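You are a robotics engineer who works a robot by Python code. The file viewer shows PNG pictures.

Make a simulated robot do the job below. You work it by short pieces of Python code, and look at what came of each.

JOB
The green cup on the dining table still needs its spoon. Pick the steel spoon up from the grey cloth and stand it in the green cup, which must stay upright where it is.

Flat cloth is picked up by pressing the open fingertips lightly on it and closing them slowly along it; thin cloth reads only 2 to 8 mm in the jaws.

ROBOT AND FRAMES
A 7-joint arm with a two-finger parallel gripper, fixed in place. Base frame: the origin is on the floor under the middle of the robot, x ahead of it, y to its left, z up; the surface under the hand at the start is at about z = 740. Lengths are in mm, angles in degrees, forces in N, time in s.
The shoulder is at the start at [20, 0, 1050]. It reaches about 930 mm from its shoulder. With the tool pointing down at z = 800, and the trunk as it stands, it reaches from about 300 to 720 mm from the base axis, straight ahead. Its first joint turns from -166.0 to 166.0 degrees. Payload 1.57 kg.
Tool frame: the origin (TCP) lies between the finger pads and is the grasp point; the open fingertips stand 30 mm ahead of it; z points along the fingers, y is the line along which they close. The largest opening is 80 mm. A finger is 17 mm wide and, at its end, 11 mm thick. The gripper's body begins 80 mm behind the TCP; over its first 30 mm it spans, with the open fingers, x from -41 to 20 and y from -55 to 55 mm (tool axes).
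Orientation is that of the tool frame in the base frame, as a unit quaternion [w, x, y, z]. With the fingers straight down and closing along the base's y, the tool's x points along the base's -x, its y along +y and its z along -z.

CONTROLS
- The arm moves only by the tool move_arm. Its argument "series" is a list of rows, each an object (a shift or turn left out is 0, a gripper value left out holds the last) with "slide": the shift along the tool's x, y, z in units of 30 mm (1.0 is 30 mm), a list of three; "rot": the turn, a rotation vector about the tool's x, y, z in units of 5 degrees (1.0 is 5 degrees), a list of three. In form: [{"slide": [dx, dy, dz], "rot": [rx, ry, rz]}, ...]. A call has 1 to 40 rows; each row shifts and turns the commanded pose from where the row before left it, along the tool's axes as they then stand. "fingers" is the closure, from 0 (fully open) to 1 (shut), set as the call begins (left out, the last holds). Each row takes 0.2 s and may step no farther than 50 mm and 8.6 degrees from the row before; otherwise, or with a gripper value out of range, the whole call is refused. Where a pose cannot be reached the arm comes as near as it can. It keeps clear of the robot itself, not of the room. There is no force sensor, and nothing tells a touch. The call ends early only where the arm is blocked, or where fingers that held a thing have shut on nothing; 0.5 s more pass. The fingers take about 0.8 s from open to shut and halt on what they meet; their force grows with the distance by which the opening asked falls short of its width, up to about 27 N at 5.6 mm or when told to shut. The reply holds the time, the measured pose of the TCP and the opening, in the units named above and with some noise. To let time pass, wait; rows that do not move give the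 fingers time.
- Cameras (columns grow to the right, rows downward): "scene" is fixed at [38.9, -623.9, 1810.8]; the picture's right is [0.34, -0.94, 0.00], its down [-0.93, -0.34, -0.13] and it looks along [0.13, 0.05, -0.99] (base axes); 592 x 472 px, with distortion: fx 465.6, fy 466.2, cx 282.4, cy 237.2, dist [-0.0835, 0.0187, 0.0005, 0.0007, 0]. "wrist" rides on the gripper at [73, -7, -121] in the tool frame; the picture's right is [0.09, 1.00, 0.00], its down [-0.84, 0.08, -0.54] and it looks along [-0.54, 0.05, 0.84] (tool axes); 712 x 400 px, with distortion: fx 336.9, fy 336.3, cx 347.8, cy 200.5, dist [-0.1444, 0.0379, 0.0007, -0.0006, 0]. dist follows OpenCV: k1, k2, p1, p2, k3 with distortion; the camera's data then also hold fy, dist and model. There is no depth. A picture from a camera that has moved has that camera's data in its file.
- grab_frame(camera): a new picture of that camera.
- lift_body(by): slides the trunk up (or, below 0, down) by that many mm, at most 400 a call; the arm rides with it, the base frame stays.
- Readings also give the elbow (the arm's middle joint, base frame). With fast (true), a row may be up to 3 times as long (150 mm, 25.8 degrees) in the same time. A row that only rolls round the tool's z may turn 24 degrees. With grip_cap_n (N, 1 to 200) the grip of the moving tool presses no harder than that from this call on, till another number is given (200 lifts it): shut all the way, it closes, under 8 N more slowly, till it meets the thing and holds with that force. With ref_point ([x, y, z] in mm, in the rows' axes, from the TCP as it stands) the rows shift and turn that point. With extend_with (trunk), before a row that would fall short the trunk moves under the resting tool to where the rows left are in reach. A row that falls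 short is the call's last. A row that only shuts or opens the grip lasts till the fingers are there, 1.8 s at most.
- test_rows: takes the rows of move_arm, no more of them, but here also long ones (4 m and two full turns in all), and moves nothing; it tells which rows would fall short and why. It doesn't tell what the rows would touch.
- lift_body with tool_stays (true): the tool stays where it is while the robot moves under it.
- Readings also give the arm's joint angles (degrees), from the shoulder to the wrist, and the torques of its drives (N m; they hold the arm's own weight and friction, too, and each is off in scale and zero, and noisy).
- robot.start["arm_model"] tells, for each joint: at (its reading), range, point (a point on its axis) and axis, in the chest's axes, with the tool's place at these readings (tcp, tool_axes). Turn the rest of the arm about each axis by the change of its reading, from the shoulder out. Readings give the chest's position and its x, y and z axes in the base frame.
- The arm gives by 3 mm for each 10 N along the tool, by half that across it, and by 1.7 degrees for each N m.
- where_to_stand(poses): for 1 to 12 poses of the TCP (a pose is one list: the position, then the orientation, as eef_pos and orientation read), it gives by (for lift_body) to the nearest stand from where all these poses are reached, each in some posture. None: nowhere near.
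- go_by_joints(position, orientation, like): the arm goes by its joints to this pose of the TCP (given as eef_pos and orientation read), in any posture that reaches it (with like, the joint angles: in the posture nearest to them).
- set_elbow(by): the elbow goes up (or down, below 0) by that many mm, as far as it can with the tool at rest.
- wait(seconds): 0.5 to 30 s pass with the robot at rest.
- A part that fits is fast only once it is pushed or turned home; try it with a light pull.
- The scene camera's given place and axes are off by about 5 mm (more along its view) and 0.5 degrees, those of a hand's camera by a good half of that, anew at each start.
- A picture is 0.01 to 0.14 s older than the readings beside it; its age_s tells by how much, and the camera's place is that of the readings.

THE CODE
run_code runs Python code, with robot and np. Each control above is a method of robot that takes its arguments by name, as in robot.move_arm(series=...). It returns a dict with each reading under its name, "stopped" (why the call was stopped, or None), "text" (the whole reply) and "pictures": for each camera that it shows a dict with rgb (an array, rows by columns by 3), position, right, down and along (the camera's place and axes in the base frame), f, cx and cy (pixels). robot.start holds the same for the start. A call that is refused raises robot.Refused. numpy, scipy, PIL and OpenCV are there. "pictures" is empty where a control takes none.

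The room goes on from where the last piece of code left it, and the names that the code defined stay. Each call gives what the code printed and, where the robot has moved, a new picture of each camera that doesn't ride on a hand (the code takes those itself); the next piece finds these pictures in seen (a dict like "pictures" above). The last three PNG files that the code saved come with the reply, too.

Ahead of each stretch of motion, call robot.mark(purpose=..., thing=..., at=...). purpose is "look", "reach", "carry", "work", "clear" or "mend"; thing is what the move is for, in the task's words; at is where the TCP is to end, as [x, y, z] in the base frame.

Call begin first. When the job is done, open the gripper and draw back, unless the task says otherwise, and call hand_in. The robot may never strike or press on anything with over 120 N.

Request:
begin()

```text
The code runs in /workdir/runs/start0.
time: 0.0
eef_pos: [-162.3, -447.4, 1043.0]
orientation: [0.001, 0.0, 1.0, 0.0]
width: 80.2
joint angles: [102.1, 20.9, -13.0, 93.5, 5.1, 66.2, -116.3]
joint torques: [0.53, -13.0, -0.24, -6.2, 0.02, -0.02, 0.1]
elbow: [-19.4, -154.3, 1375.1]
trunk travel left (down, up): [-230.0, 250.0]
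chest position: [0.3, 0.0, 1050.2]
chest axes: [[1.0, 0.0, 0.0], [0.0, 1.0, 0.0], [0.0, 0.0, 1.0]]
at 0 s; pictures: scene
```

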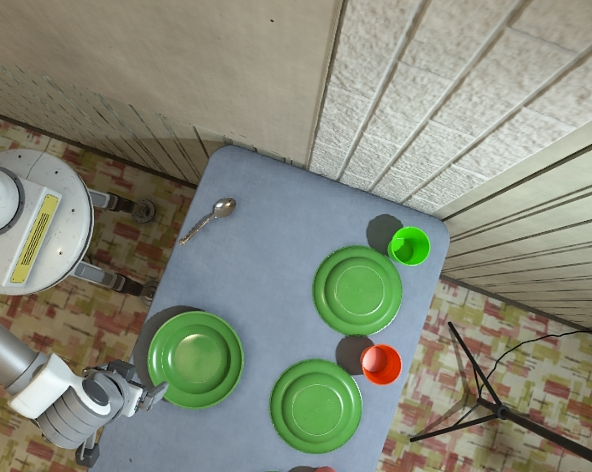

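```python
import cv2
from PIL import Image
s=robot.start
print({k:v for k,v in s.items() if k not in('pictures','text')})
p=s['pictures']['scene']
print({k:v for k,v in p.items() if k!='rgb'})
img=p['rgb']
def crop(img,x0,y0,x1,y1,k,name):
    Image.fromarray(img[y0:y1,x0:x1]).resize(((x1-x0)*k,(y1-y0)*k),Image.BICUBIC).save(name)
crop(img,165,180,255,260,10,'spoon.png')
crop(img,355,200,455,290,9,'cup.png')
w=robot.grab_frame(camera='wrist')
pw=w['pictures']['wrist']
print({k:v for k,v in pw.items() if k!='rgb'})
Image.fromarray(pw['rgb']).save('wrist.png')
```

```text
{'stopped': None, 'time': 0.0, 'eef_pos': [-162.3, -447.4, 1043.0], 'orientation': [0.001, 0.0, 1.0, 0.0], 'width': 80.2, 'joint angles': [102.1, 20.9, -13.0, 93.5, 5.1, 66.2, -116.3], 'joint torques': [0.53, -13.0, -0.24, -6.2, 0.02, -0.02, 0.1], 'elbow': [-19.4, -154.3, 1375.1], 'trunk travel left (down, up)': [-230.0, 250.0], 'chest position': [0.3, 0.0, 1050.2], 'chest axes': [[1.0, 0.0, 0.0], [0.0, 1.0, 0.0], [0.0, 0.0, 1.0]], 'arm_model': {'at': [102.07, 20.92, -13.02, 93.5, 5.05, 66.16, -116.31], 'range': [[-164.0, 164.0], [-84.0, 118.0], [-147.0, 147.0], [2.0, 147.0], [-164.0, 164.0], [-115.0, 115.0], [-172.0, 172.0]], 'point': [[20.0, 0.0, -140.0], [20.0, 0.0, 0.0], [11.9, -37.7, 100.9], [-20.9, -154.5, 324.4], [-68.4, -257.4, 311.6], [-162.1, -447.0, 218.1], [-162.1, -447.0, 148.1]], 'axis': [[0.0, 0.0, -1.0], [0.9779, -0.209, 0.0], [-0.0746, -0.3491, 0.9341], [0.9088, -0.4095, -0.0804], [-0.4053, -0.82, -0.4041], [0.8965, -0.4431, 0.0001], [0.0, -0.0001, -1.0]], 'slides': [False, False, False, False, False, False, False], 'tcp': [-162.1, -447.0, -6.9], 'tool_axes': [[-1.0, -0.0001, 0.0], [-0.0001, 1.0, -0.0001], [0.0, -0.0001, -1.0]]}}
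{'position': array([  38.9, -623.9, 1810.8]), 'right': array([ 0.3402, -0.9404,  0.    ]), 'down': array([-0.9318, -0.3371, -0.1343]), 'along': array([ 0.1263,  0.0457, -0.9909]), 'f': 465.6, 'cx': 282.4, 'cy': 237.2, 'fy': 466.2, 'dist': array([-0.0835,  0.0187,  0.0005,  0.0007,  0.    ]), 'model': 'radial', 'age_s': 0.041}
{'position': array([-235.8, -454.4, 1165.1]), 'right': array([-9.180e-02,  9.957e-01, -1.000e-04]), 'down': array([0.837 , 0.0772, 0.5417]), 'along': array([ 0.5395,  0.0496, -0.8406]), 'f': 336.9, 'cx': 347.8, 'cy': 200.5, 'fy': 336.3, 'dist': array([-0.1444,  0.0379,  0.0007, -0.0006,  0.    ]), 'model': 'radial', 'age_s': 0.029}
at 0 s; pictures: spoon.png, cup.png, wrist.png
```

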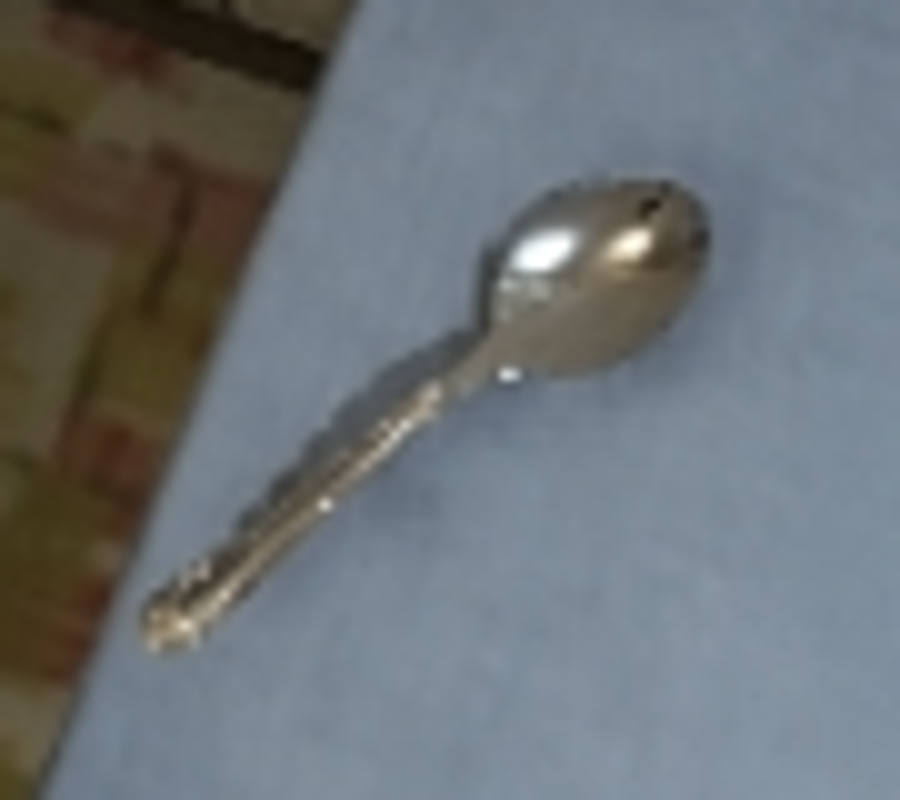

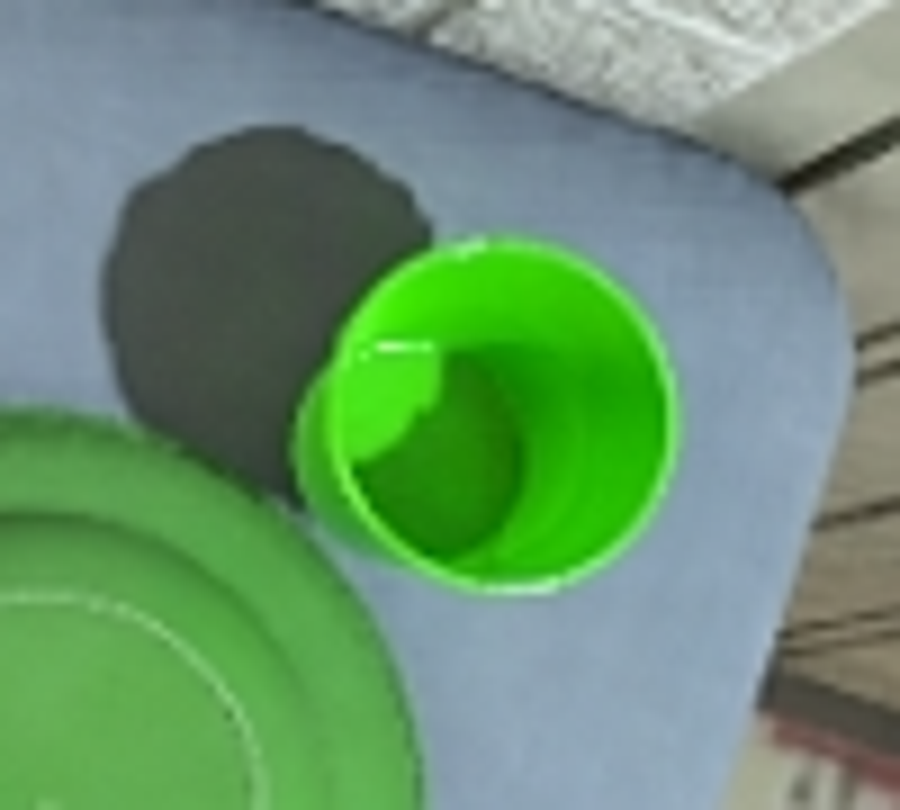

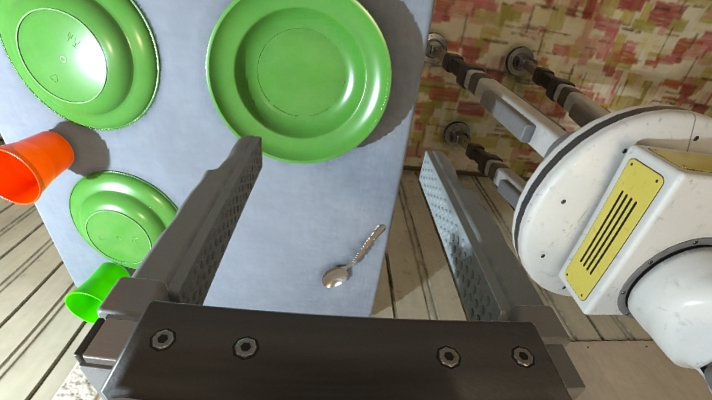

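```python
from scipy.spatial.transform import Rotation as Rot
def Kmat(p): return np.array([[p['f'],0,p['cx']],[0,p['fy'],p['cy']],[0,0,1]])
def Rc(p): return np.array([p['right'],p['down'],p['along']]).T
def ray(p,u,v):
    n=cv2.undistortPointsIter(np.array([[[u,v]]],float),Kmat(p),np.array(p['dist']),None,None,(3,100,1e-9))[0,0]
    d=Rc(p)@np.array([n[0],n[1],1]); return np.array(p['position'],float),d/np.linalg.norm(d)
def onz(p,u,v,z):
    o,d=ray(p,u,v); return o+d*(z-o[2])/d[2]
def proj(p,X):
    X=np.atleast_2d(np.array(X,float)); c=(X-p['position'])@np.linalg.inv(Rc(p)).T
    return cv2.projectPoints(c,np.zeros(3),np.zeros(3),Kmat(p),np.array(p['dist']))[0][:,0]
def tri(obs):
    A=np.zeros((3,3));b=np.zeros(3);rs=[ray(*o) for o in obs]
    for o,d in rs:
        M=np.eye(3)-np.outer(d,d);A+=M;b+=M@o
    X=np.linalg.solve(A,b)
    return X,[round(np.linalg.norm(np.cross(X-o,d)),1) for o,d in rs]
np.set_printoptions(precision=1,suppress=True)
ps0=p; pw0=pw
for nm,(u,v) in dict(handle=(180.3,243.9),tip=(234.5,199.6),neck=(213,215.5)).items():
    print(nm,onz(p,u,v,745))
print('cup base',onz(p,400,249.7,742),'rim',onz(p,410.5,245.8,840))
crop(pw['rgb'],305,210,405,300,9,'spoon.png')
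crop(pw['rgb'],50,245,150,335,9,'cup.png')
Image.fromarray(img).resize((1184,944),Image.BICUBIC).save('scene2.png')
```

```text
handle [  79.6 -357.7  745. ]
tip [ 220.  -439.2  745. ]
neck [ 167.7 -405.3  745. ]
cup base [ 240.5 -841.   742. ] rim [ 237.5 -839.6  840. ]
at 0 s; pictures: spoon.png, cup.png, scene2.png
```

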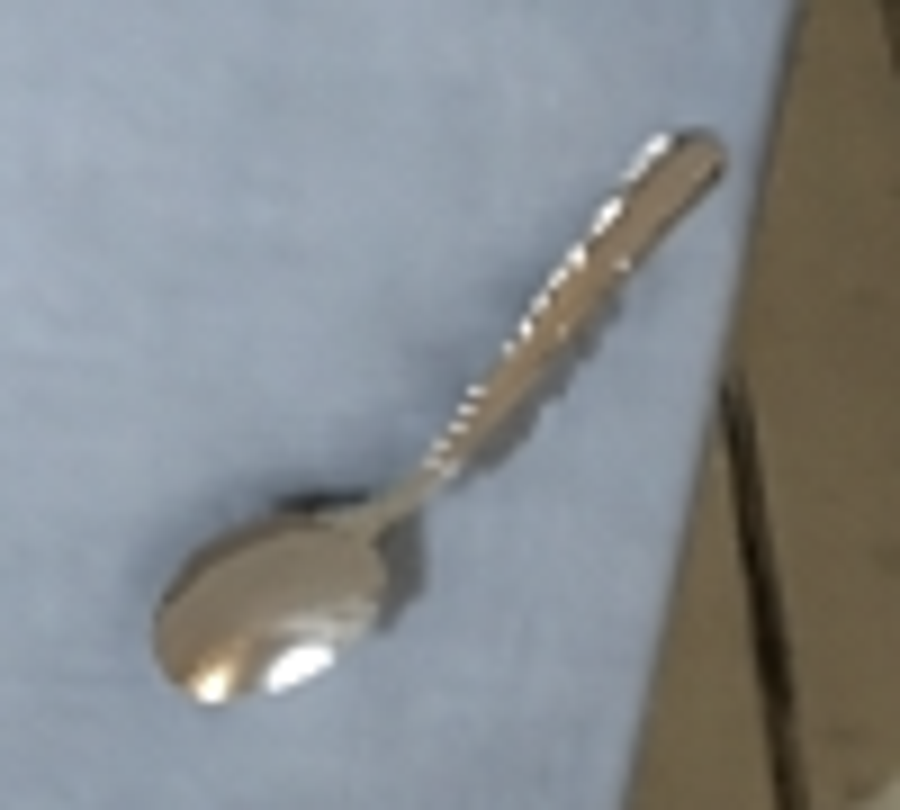

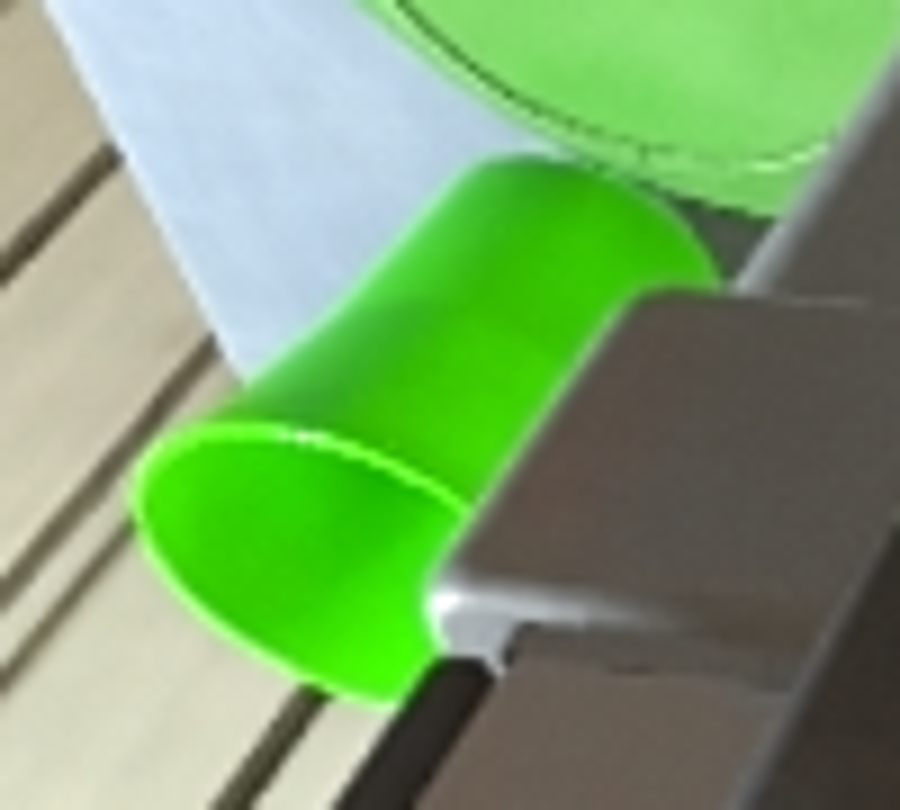

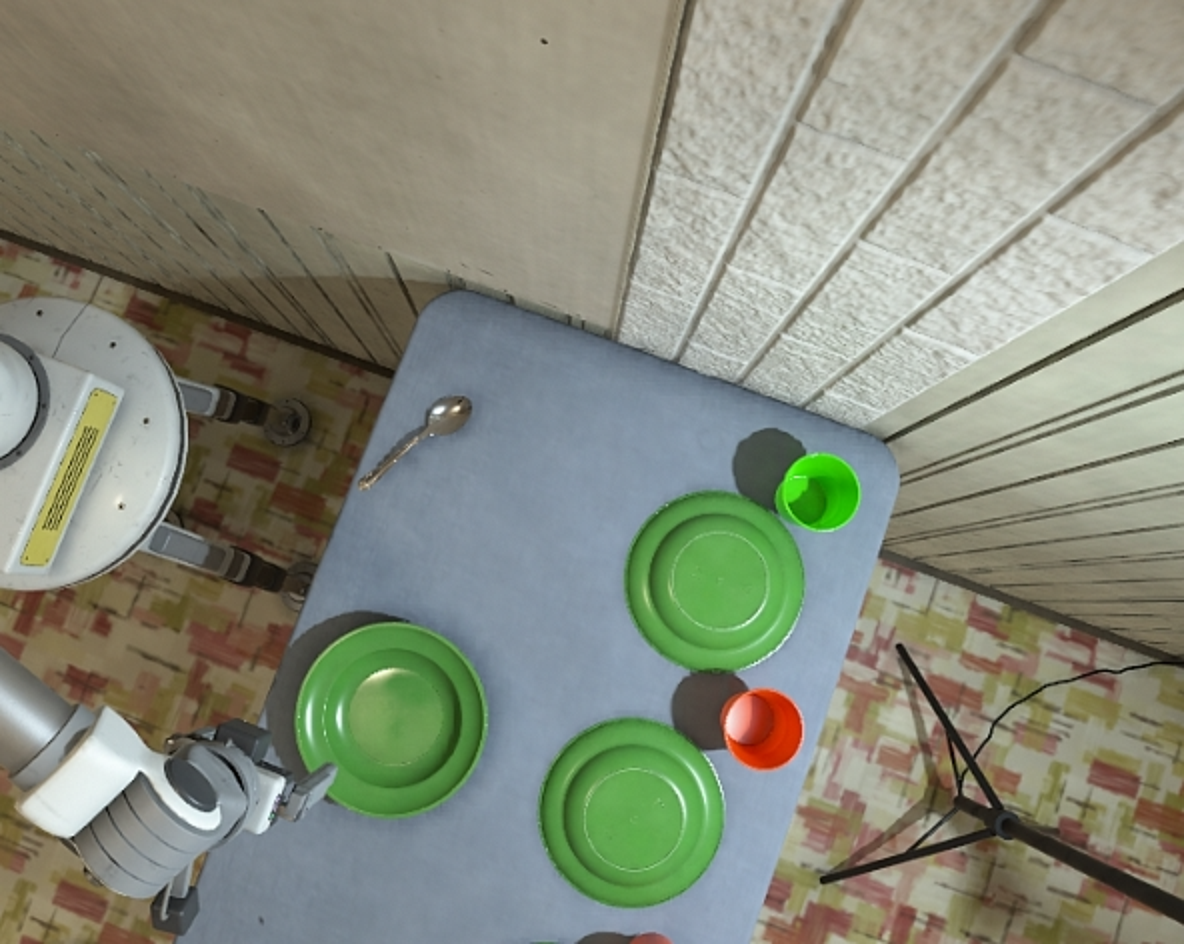

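```python
from scipy.optimize import least_squares
def cp(x0,y0,k,pts): return [(x0+(a+.5)/k-.5,y0+(b+.5)/k-.5) for a,b in pts]
S=lambda a,b: cp(165,180,10,[(a,b)])[0]
W=lambda a,b: cp(305,210,9,[(a,b)])[0]
print('handle',tri([(ps0,*S(148,645)),(pw0,*W(712,135))]))
print('tip',tri([(ps0,*S(695,197)),(pw0,*W(180,690))]))
print('neck',tri([(ps0,*S(495,350)),(pw0,*W(358,525))]))
rimS=cp(355,200,9,[(503,238),(675,415),(505,592),(333,415),(382,291),(623,290),(627,540),(382,540)])
rimW=cp(50,245,9,[(135,495),(180,440),(300,435),(400,468),(465,510),(170,575),(240,645),(310,683),(380,703)])
def circ(c,n=720):
    t=np.linspace(0,2*np.pi,n); return np.c_[c[0]+c[3]*np.cos(t),c[1]+c[3]*np.sin(t),np.full(n,c[2])]
def fitcirc(obs,c0):
    def f(c):
        r=[]
        for pp,pts in obs:
            for u,v in pts:
                X=onz(pp,u,v,c[2]); r.append(np.hypot(X[0]-c[0],X[1]-c[1])-c[3])
        return r
    o=least_squares(f,c0); return o.x,o.fun
print(fitcirc([(ps0,rimS),(pw0,rimW)],[237,-840,840,40]))
baseS=cp(355,200,9,[(295,450),(310,395),(310,510),(350,548)])
baseW=cp(50,245,9,[(480,165),(530,155),(600,172),(660,205),(710,265)])
print(fitcirc([(ps0,baseS),(pw0,baseW)],[237,-840,742,28]))
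print('table edge')
for uv in [(470,293),(620,336),(870,433),(898,480),(760,935),(415,325),(260,715)]:
    print(onz(ps0,uv[0]/2,uv[1]/2,740))
print('wall foot')
for uv in [(0,238),(200,312),(388,378),(885,560),(1184,665)]:
    print(onz(ps0,uv[0]/2,uv[1]/2,0))
```

```text
handle (array([  78.2, -361.8,  740.6]), [np.float64(7.0), np.float64(7.0)])
tip (array([ 217.8, -446.7,  750.2]), [np.float64(7.9), np.float64(7.9)])
neck (array([ 168.5, -415.8,  750.8]), [np.float64(7.7), np.float64(7.7)])
(array([ 237.4, -844. ,  832. ,   42.3]), array([ 2.8, -2.9, -3.1,  0.4,  1.7,  0.7, -4.5, -0.7,  4.5,  3.8,  1.7,
       -0.2, -2.9,  2.3,  1.6, -0.7, -4.4]))
(array([ 241.6, -850.1,  750.6,   38.7]), array([ 1.8,  0.7,  0.9, -2.8, -1.1,  1.5,  1.8,  0.9, -3.7]))
table edge
[ 342.6 -393.3  740. ]
[ 353.4 -579.8  740. ]
[ 343.9 -895.7  740. ]
[ 302.  -943.7  740. ]
[-235.8 -953.7  740. ]
[ 283.4 -345.5  740. ]
[-201.8 -342.2  740. ]
wall foot
[337.2 752.7   0. ]
[330.7 274.6   0. ]
[ 332.1 -141.9    0. ]
[  324.2 -1187.1     0. ]
[  329.4 -1822.9     0. ]
at 0 s; pictures: none, as the robot has not moved
```

```python
am=s['arm_model']
def fk(q,trunk=1050.2,allp=False):
    T=np.eye(4);pts=[]
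    for i in range(7):
        a=np.array(am['axis'][i]);a/=np.linalg.norm(a);pt=np.array(am['point'][i])
        pts.append(T[:3,:3]@pt+T[:3,3]+[0,0,trunk])
        R=Rot.from_rotvec(a*np.radians(q[i]-am['at'][i])).as_matrix()
        M=np.eye(4);M[:3,:3]=R;M[:3,3]=pt-R@pt;T=T@M
    P=T[:3,:3]@np.array(am['tcp'])+T[:3,3]+[0,0,trunk];R=T[:3,:3]@np.array(am['tool_axes']).T
    return (P,R,np.array(pts)) if allp else (P,R)
def q2R(q): return Rot.from_quat([q[1],q[2],q[3],q[0]]).as_matrix()
def R2q(R):
    q=Rot.from_matrix(R).as_quat();return [float(q[3]),float(q[0]),float(q[1]),float(q[2])]
def frame(z,x):
    z=np.array(z,float);z/=np.linalg.norm(z);x=np.array(x,float);x-=z*(x@z);x/=np.linalg.norm(x)
    return np.c_[x,np.cross(z,x),z]
def rows_from(poses):
    out=[]
    for (P0,R0),(P1,R1) in zip(poses[:-1],poses[1:]):
        out.append({'slide':[float(v) for v in R0.T@(P1-P0)/30],'rot':[float(v) for v in np.degrees(Rot.from_matrix(R0.T@R1).as_rotvec())/5]})
    return out
def seg(P0,R0,P1,R1,n,ease=False):
    rv=Rot.from_matrix(R0.T@R1).as_rotvec();o=[]
    for i in range(1,n+1):
        t=i/n
        if ease: t=0.5*t+0.5*(3*t*t-2*t**3)
        o.append((P0+(P1-P0)*t,R0@Rot.from_rotvec(rv*t).as_matrix()))
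    return o
P0=np.array(s['eef_pos']);R0=q2R(s['orientation'])
d=np.array([140,-84,0.]);d/=np.linalg.norm(d);up=np.array([0,0,1.])
al=np.radians(12)
Rg=frame(d*np.sin(al)-up*np.cos(al),-d)
G=np.array([78,-364,742.])+d*45
Pg=G-Rg[:,2]*30;Ppre=Pg-Rg[:,2]*80
def Rplace(az,pitch,roll=0):
    h=np.array([np.cos(np.radians(az)),np.sin(np.radians(az)),0])
    return frame(h*np.cos(np.radians(pitch))-up*np.sin(np.radians(pitch)),up)@Rot.from_rotvec([0,0,np.radians(roll)]).as_matrix()
for az,pitch,roll in [(-75,15,0),(-75,25,0),(-75,20,12),(-85,20,0),(-65,20,0)]:
    Rp=Rplace(az,pitch,roll);Pp=np.array([238,-846,865.])-Rp[:,2]*26
    poses=[(P0,R0),(Ppre,Rg),(Pg,Rg),(Pg+up*100,Rg)]+seg(Pg+up*100,Rg,Pp+up*120,Rp,6)+[(Pp,Rp)]
    r=robot.test_rows(series=rows_from(poses))
    print(az,pitch,roll,r['text'])
```

```text
-75 15 0 every row is in reach
-75 25 0 every row is in reach
-75 20 12 every row is in reach
-85 20 0 every row is in reach
-65 20 0 every row is in reach
at 0 s; pictures: scene
```

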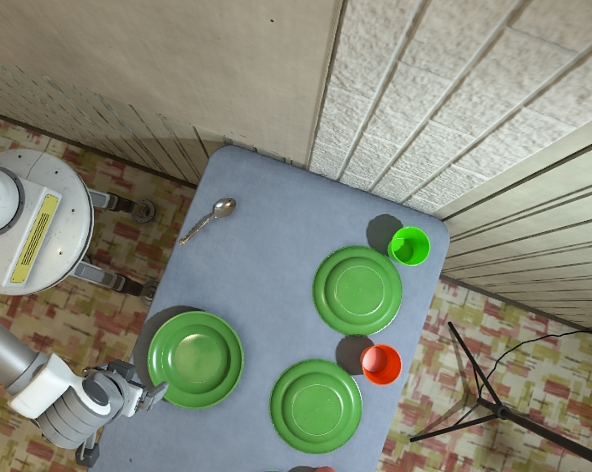

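```python
rng=np.array(am['range'])
def ik(q,P,R,trunk=1050.2):
    q=np.array(q,float)
    for it in range(60):
        p0,r0=fk(q,trunk)
        e=np.r_[(P-p0)/300,Rot.from_matrix(R@r0.T).as_rotvec()]
        if np.linalg.norm(e)<1e-4:break
        J=np.zeros((6,7))
        for i in range(7):
            q2=q.copy();q2[i]+=0.01;p1,r1=fk(q2,trunk)
            J[:,i]=np.r_[(p1-p0)/300,Rot.from_matrix(r1@r0.T).as_rotvec()]/np.radians(0.01)
        m=np.minimum(q-rng[:,0],rng[:,1]-q);Wt=np.diag(np.clip(m/25,0.02,1))
        dq=Wt@J.T@np.linalg.solve(J@Wt@J.T+1e-4*np.eye(6),e)
        q=np.clip(q+np.degrees(dq),rng[:,0],rng[:,1])
    return q,np.linalg.norm(e)
def sim(q,poses,every=3,trunk=1050.2):
    for i,(P,R) in enumerate(poses):
        q,e=ik(q,P,R,trunk);_,_,pts=fk(q,trunk,True)
        if i%every==0 or i==len(poses)-1: print(i,P,q,'elb',pts[3],'wr',pts[5],round(e,3))
    return q
q=sim(s['joint angles'],seg(P0,R0,Ppre,Rg,10)+seg(Ppre,Rg,Pg,Rg,3))
for az,pitch,roll in [(-75,25,0),(-70,20,12)]:
    Rp=Rplace(az,pitch,roll);Pp=np.array([238,-846,865.])-Rp[:,2]*26
    print(az,pitch,roll)
    sim(q,seg(Pg,Rg,Pg+up*60,Rg,2)+seg(Pg+up*60,Rg,Pp+up*120,Rp,20)+seg(Pp+up*120,Rp,Pp,Rp,4))
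```

```text
0 [-136.4 -440.2 1023.7] [ 100.1   19.7  -12.6   98.8    6.3   62.3 -111.8] elb [ -14.1 -149.2 1377.9] wr [-141.3 -438.8 1248.6] 0.0
3 [ -58.6 -418.6  965.6] [ 94.   17.8 -10.8 112.7  10.7  49.7 -98.9] elb [   3.7 -141.2 1382.8] wr [ -76.5 -411.6 1189.8] 0.0
6 [  19.2 -397.   907.6] [ 88.   19.2  -7.5 123.5  18.   35.7 -87.9] elb [  20.8 -150.3 1379.1] wr [ -10.6 -382.3 1130.2] 0.0
9 [  97.  -375.4  849.6] [ 83.4  24.4  -0.7 130.8  30.   20.  -80.9] elb [  40.3 -178.5 1364. ] wr [  56.9 -351.3 1069.7] 0.0
12 [ 111.2 -383.9  771.3] [ 88.8  38.2   7.8 128.1  35.6   8.  -87.1] elb [  29.8 -249.2 1312.1] wr [  71.1 -359.9  991.4] 0.0
-75 25 0
0 [ 111.2 -383.9  801.3] [ 85.1  33.    3.6 128.8  34.9  13.  -84.9] elb [  41.3 -223.8 1333.5] wr [  71.1 -359.9 1021.4] 0.0
3 [ 123.3 -427.9  847.8] [ 68.9  29.  -10.  122.5  21.3  18.9 -77.8] elb [  87.9 -192.5 1348.7] wr [ 106.2 -387.3 1068.5] 0.0
6 [ 141.4 -493.8  872.5] [ 56.6  32.5 -19.9 113.2   7.4  18.8 -77.7] elb [ 131.8 -190.5 1336.5] wr [ 151.3 -421.4 1085.3] 0.0
9 [ 159.5 -559.7  897.2] [ 50.2  37.2 -26.  104.7  -3.5  16.1 -82.6] elb [ 163.4 -195.4 1318.5] wr [ 183.9 -451.3 1092.8] 0.0
12 [ 177.6 -625.6  921.9] [ 48.4  42.2 -29.4  96.5 -12.8  10.8 -90.4] elb [ 182.7 -208.3 1297. ] wr [ 202.  -482.2 1093.6] 0.0
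15 [ 195.7 -691.5  946.6] [  50.7   47.2  -29.8   87.6  -21.8    3.9 -100. ] elb [ 186.9 -230.6 1273.2] wr [ 205.5 -519.1 1090.9] 0.0
18 [ 213.8 -757.3  971.3] [  58.    52.1  -25.    75.8  -32.5   -2.4 -111. ] elb [ 168.5 -264.6 1247. ] wr [ 196.6 -566.2 1088.8] 0.0
21 [ 231.9 -823.2  996. ] [  75.2   58.6   -1.2   57.2  -54.7   -1.4 -124.7] elb [ 102.5 -314.5 1208.4] wr [ 179.1 -626.3 1091.1] 0.0
24 [ 231.9 -823.2  906. ] [  65.2   68.7  -23.1   57.   -38.6  -13.  -122.1] elb [ 153.3 -320.5 1151.6] wr [ 179.1 -626.3 1001.1] 0.0
25 [ 231.9 -823.2  876. ] [  63.9   72.6  -26.6   55.7  -33.7  -15.  -123.1] elb [ 161.4 -323.5 1128.6] wr [ 179.1 -626.3  971.1] 0.0
-70 20 12
0 [ 111.2 -383.9  801.3] [ 85.1  33.    3.6 128.8  34.9  13.  -84.9] elb [  41.3 -223.8 1333.5] wr [  71.1 -359.9 1021.4] 0.0
3 [ 123.1 -427.9  847.6] [ 70.   28.7  -8.9 123.4  22.7  17.1 -78.6] elb [  84.3 -191.9 1349.9] wr [ 104.  -382.9 1067.2] 0.0
6 [ 140.8 -493.7  872. ] [ 57.5  31.7 -19.  115.5  10.2  14.4 -78.5] elb [ 126.9 -188.7 1339.6] wr [ 144.8 -412.2 1081.7] 0.0
9 [ 158.6 -559.6  896.4] [ 50.6  36.2 -26.  108.    0.6   9.4 -83. ] elb [ 159.3 -193.1 1322.4] wr [ 172.8 -439.8 1086.3] 0.0
12 [ 176.4 -625.4  920.7] [ 48.6  41.4 -29.8 100.5  -7.6   2.3 -90.1] elb [ 179.6 -206.6 1300.5] wr [ 186.7 -470.6 1083.7] 0.0
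15 [ 194.1 -691.3  945.1] [ 51.   46.9 -30.7  91.7 -16.1  -5.9 -98.4] elb [ 184.6 -230.6 1275. ] wr [ 186.9 -509.5 1077.5] 0.0
18 [ 211.9 -757.2  969.5] [  57.5   52.6  -27.8   79.6  -27.2  -13.4 -106.1] elb [ 169.9 -265.4 1244.8] wr [ 175.8 -560.1 1071.9] 0.0
21 [ 229.6 -823.   993.9] [  68.6   60.1  -18.6   60.4  -48.3  -17.3 -108.4] elb [ 129.6 -309.7 1201.3] wr [ 157.4 -624.4 1070.9] 0.0
24 [ 229.6 -823.   903.9] [  65.6   70.1  -25.6   59.   -31.7  -23.7 -117.1] elb [ 151.  -323.9 1143.6] wr [ 157.3 -624.4  980.9] 0.0
25 [ 229.6 -823.   873.9] [  65.3   73.8  -26.9   57.4  -27.7  -25.1 -119.1] elb [ 154.3 -328.2 1121.3] wr [ 157.3 -624.4  950.9] 0.0
at 0 s; pictures: none, as the robot has not moved
```

```python
robot.mark(purpose='reach',thing='steel spoon',at=[float(v) for v in Pg])
poses=[(P0,R0)]+seg(P0,R0,Ppre,Rg,11,True)
r=robot.move_arm(series=rows_from(poses),fingers=0.5)
print(r['text'])
w=robot.grab_frame(camera='wrist');pw1=w['pictures']['wrist']
Image.fromarray(pw1['rgb']).resize((1424,800),Image.BICUBIC).save('wrist.png')
```

```text
time: 2.7
eef_pos: [96.1, -375.1, 846.8]
orientation: [0.1, 0.267, 0.958, -0.029]
width: 39.9
joint angles: [83.3, 24.7, -1.0, 131.1, 31.1, 19.4, -81.9]
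joint torques: [0.52, -11.09, 0.0, -2.55, 0.18, -0.09, 0.09]
elbow: [41.3, -180.0, 1365.2]
joints allow a turn about the tool's z of: [290.0, -180.0]
trunk travel left (down, up): [-230.0, 250.0]
chest position: [0.2, 0.0, 1050.2]
chest axes: [[1.0, 0.0, 0.0001], [0.0, 1.0, 0.0], [-0.0001, 0.0, 1.0]]
at 3 s; pictures: scene, wrist.png
```

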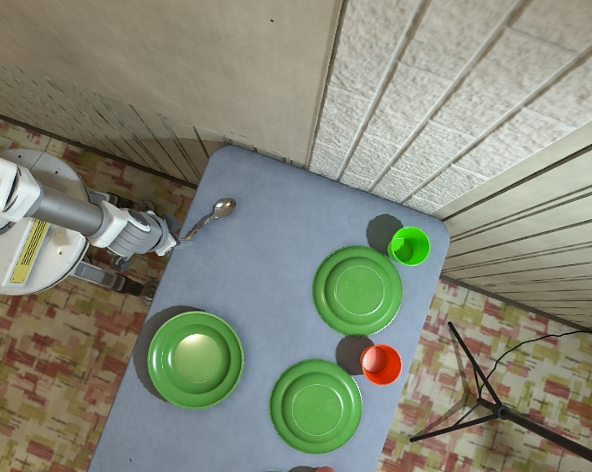

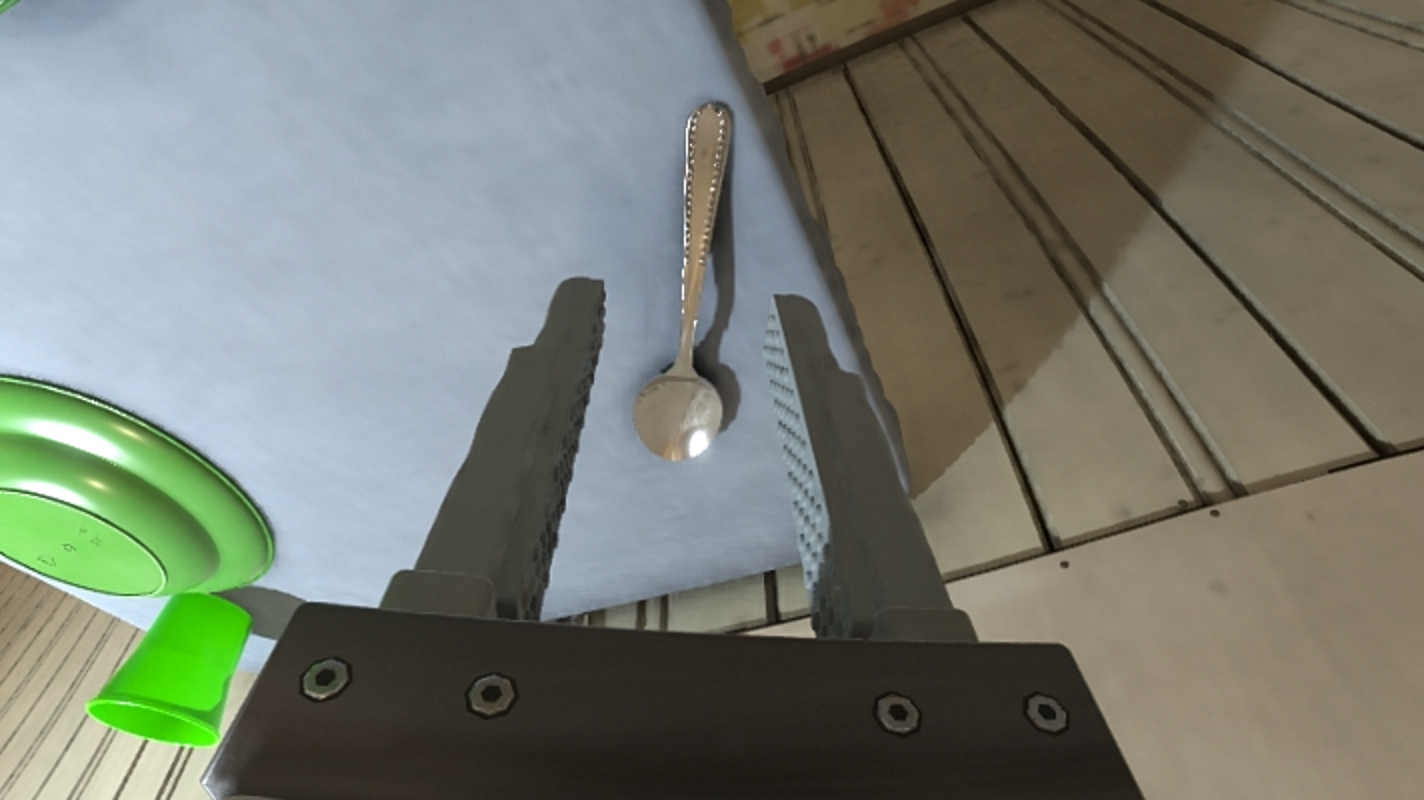

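```python
print(w['text']);print({k:v for k,v in pw1.items() if k!='rgb'})
w=robot.grab_frame(camera='wrist');pw1=w['pictures']['wrist'];print(w['text']);print({k:v for k,v in pw1.items() if k!='rgb'})
print(Ppre)
crop(pw1['rgb'],270,40,430,240,5,'spoon.png')
crop(pw1['rgb'],35,285,145,385,9,'cup.png')
```

```text
taken
{'position': array([   7.6, -329.8,  950.7]), 'right': array([ 0.4,  0.9, -0. ]), 'down': array([ 0.6, -0.3,  0.7]), 'along': array([ 0.6, -0.3, -0.7]), 'f': 336.9, 'cx': 347.8, 'cy': 200.5, 'fy': 336.3, 'dist': array([-0.1,  0. ,  0. , -0. ,  0. ]), 'model': 'radial', 'age_s': 0.037}
taken
{'position': array([   7.6, -329.8,  950.7]), 'right': array([ 0.4,  0.9, -0. ]), 'down': array([ 0.6, -0.3,  0.7]), 'along': array([ 0.6, -0.3, -0.7]), 'f': 336.9, 'cx': 347.8, 'cy': 200.5, 'fy': 336.3, 'dist': array([-0.1,  0. ,  0. , -0. ,  0. ]), 'model': 'radial', 'age_s': 0.037}
[  97.  -375.4  849.6]
at 3 s; pictures: spoon.png, cup.png
```

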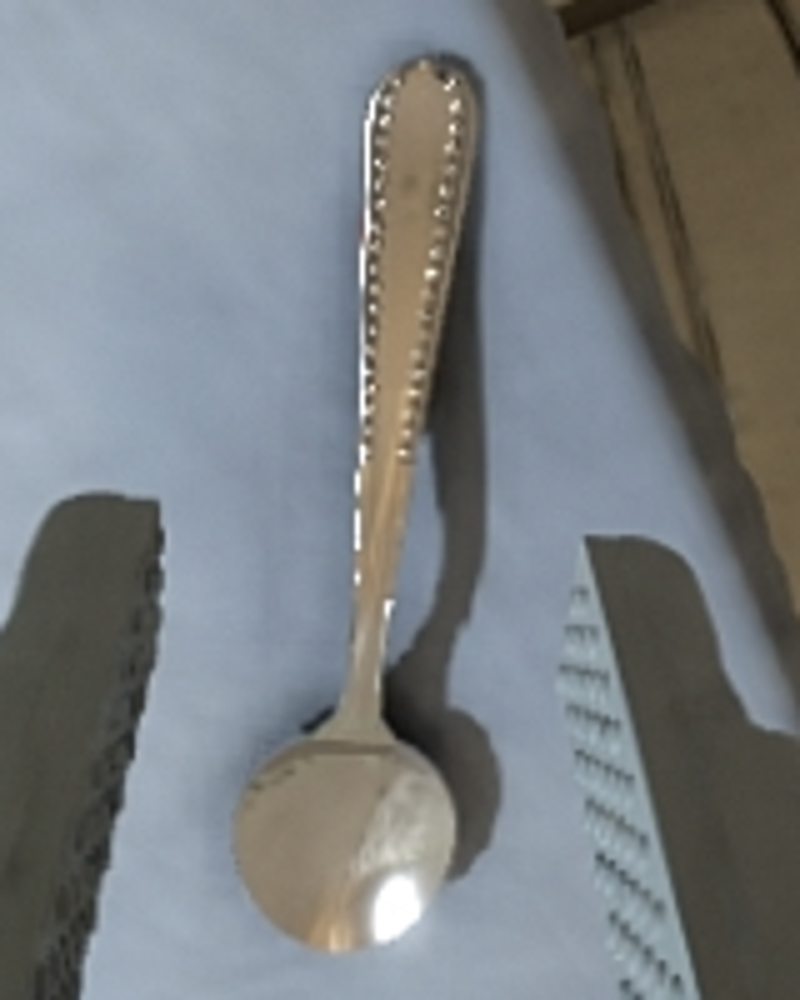

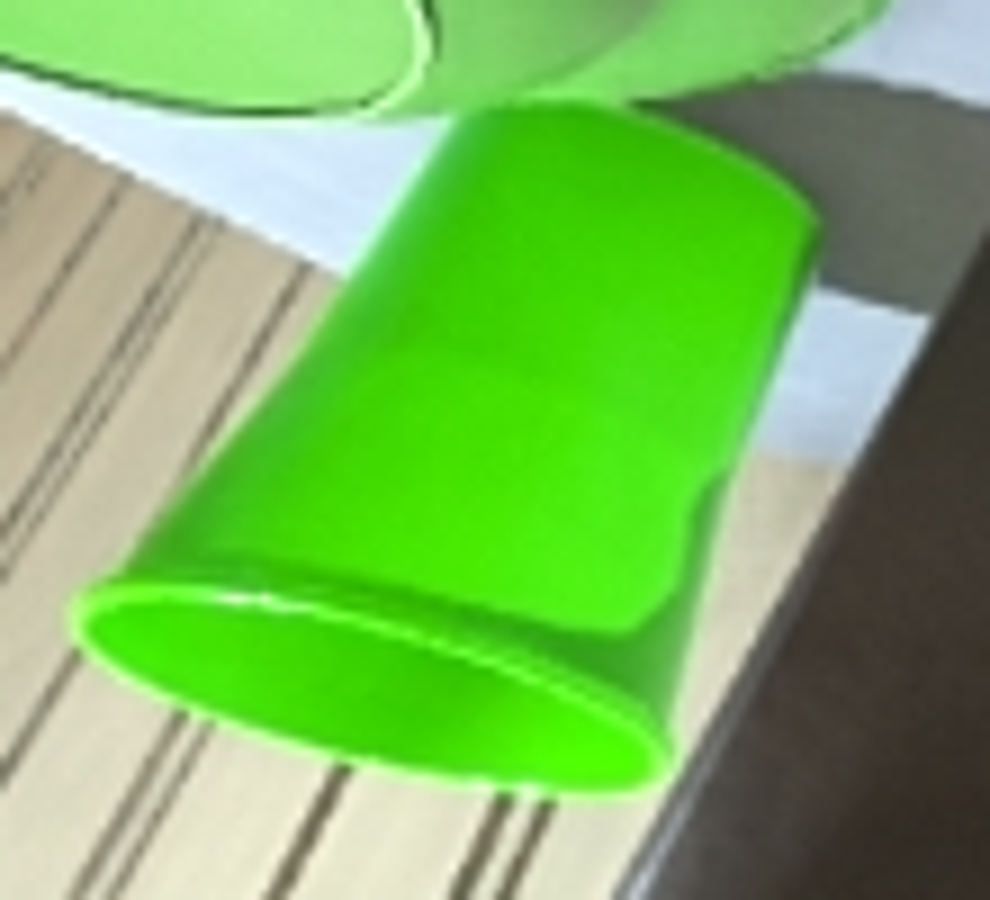

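```python
W1=lambda a,b: cp(270,40,5,[(a,b)])[0]
print('handle',tri([(pw1,*W1(428,57)),(pw0,*W(712,135))]),tri([(pw1,*W1(428,57)),(ps0,*S(148,645))]))
print('tip',tri([(pw1,*W1(335,953)),(pw0,*W(180,690))]),tri([(pw1,*W1(335,953)),(ps0,*S(695,197))]))
print('neck',tri([(pw1,*W1(358,725)),(pw0,*W(358,525))]))
print('beads end',tri([(pw1,*W1(386,460)),(pw0,*W(440,465))]),tri([(pw1,*W1(386,460)),(ps0,*S(435,398))]))
rimW1=cp(35,285,9,[(75,618),(120,592),(240,597),(380,625),(520,675),(620,730),(668,768),(610,795),(480,785),(340,757),(200,708),(110,658)])
baseW1=cp(35,285,9,[(480,105),(550,98),(640,110),(720,143),(790,190),(818,222)])
print(fitcirc([(pw1,rimW1),(pw0,rimW)],[237,-840,840,40]))
print(fitcirc([(pw1,rimW1),(ps0,rimS)],[237,-840,840,40]))
print(fitcirc([(pw1,baseW1),(pw0,baseW)],[237,-840,740,30]))
# finger tips in the tool frame as a camera check
P1=np.array(r['eef_pos']);R1=q2R(r['orientation'])
for y in(-20,20):
    print('tip corner proj',proj(pw1,P1+R1@[8.5,y,30]), proj(pw1,P1+R1@[-8.5,y,30]))
print(W1(160,500),W1(585,535),W1(557,660))
for y in(-40,40):
    print('tip corner proj0',proj(pw0,P0+R0@[8.5,y,30]))
for a,b in [((366,120),(478,130)),((362,250),(455,258)),((360,350),(438,355)),((357,450),(420,455)),((354,600),(392,603))]:
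    A=onz(pw1,*W1(*a),747);B=onz(pw1,*W1(*b),747);print((A+B)/2,np.linalg.norm(A-B),R1.T@((A+B)/2-P1))
A=onz(pw1,*W1(233,835),750);B=onz(pw1,*W1(457,850),750);print((A+B)/2,np.linalg.norm(A-B),R1.T@((A+B)/2-P1))
```

```text
handle (array([  81.2, -365.9,  731.8]), [np.float64(2.0), np.float64(2.0)]) (array([  75.7, -359.5,  752.1]), [np.float64(3.1), np.float64(3.1)])
tip (array([ 228. , -454.3,  737.5]), [np.float64(0.3), np.float64(0.3)]) (array([ 216.1, -442.7,  752.5]), [np.float64(4.5), np.float64(4.5)])
neck (array([ 175. , -422.3,  740. ]), [np.float64(0.9), np.float64(0.9)])
beads end (array([ 138.3, -402.3,  745.7]), [np.float64(13.6), np.float64(13.6)]) (array([ 151.9, -397.3,  713. ]), [np.float64(9.1), np.float64(9.1)])
(array([ 245.1, -861.5,  822.4,   41.7]), array([ 1.5,  2.3,  1.9,  1.8, -0.9, -2.8, -0. , -0.9, -1.3,  0.8,  0.2,
       -0.1, -1.8, -2.7, -1.8, -0.1, -0.1, -1.4,  1.7,  2.4,  1.3]))
(array([ 238. , -843.9,  826.5,   41.1]), array([ 1.4,  1.9,  1.2,  0.7, -2.2, -4.2, -1.5, -1.9, -2. ,  0.5,  0.1,
       -0.1,  4.3, -0. , -1.8,  0.4,  2.3,  3.2, -2.1, -0.4]))
(array([ 245.3, -861.2,  733.9,   28.1]), array([ 2.7,  0.6,  1.5,  0.1, -0.8,  0.1, -0.6, -1.5, -2.1, -0.8,  0.8]))
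tip corner proj [[308.8 144.7]] [[307.8 175.1]]
tip corner proj [[389.9 151.4]] [[384.9 181.2]]
(301.6, 139.6) (386.6, 146.6) (381.0, 171.6)
tip corner proj0 [[267.8 137.8]]
tip corner proj0 [[430.  151.6]]
[  82.2 -366.3  747. ] 13.911088572536562 [36.7  0.5 94.2]
[  97.3 -375.4  747. ] 12.146005176555247 [19.5  0.5 97.9]
[ 109.9 -382.9  747. ] 10.596658695662418 [  5.2   0.6 100.9]
[ 123.7 -391.3  747. ] 8.960483509314976 [-10.6   0.6 104.3]
[ 146.7 -405.2  747. ] 5.808767661812399 [-36.9   0.6 109.8]
[ 189.3 -431.7  750. ] 38.55492821455198 [-86.6  -0.  117.3]
at 3 s; pictures: none, as the robot has not moved
```

```python
Image.fromarray(pw0['rgb']).resize((1780,1000),Image.BICUBIC).save('w0.png')
crop(pw1['rgb'],180,120,500,340,5,'f1.png')
crop(pw0['rgb'],200,120,480,220,6,'f0.png')
```

```text
at 3 s; pictures: w0.png, f1.png, f0.png
```

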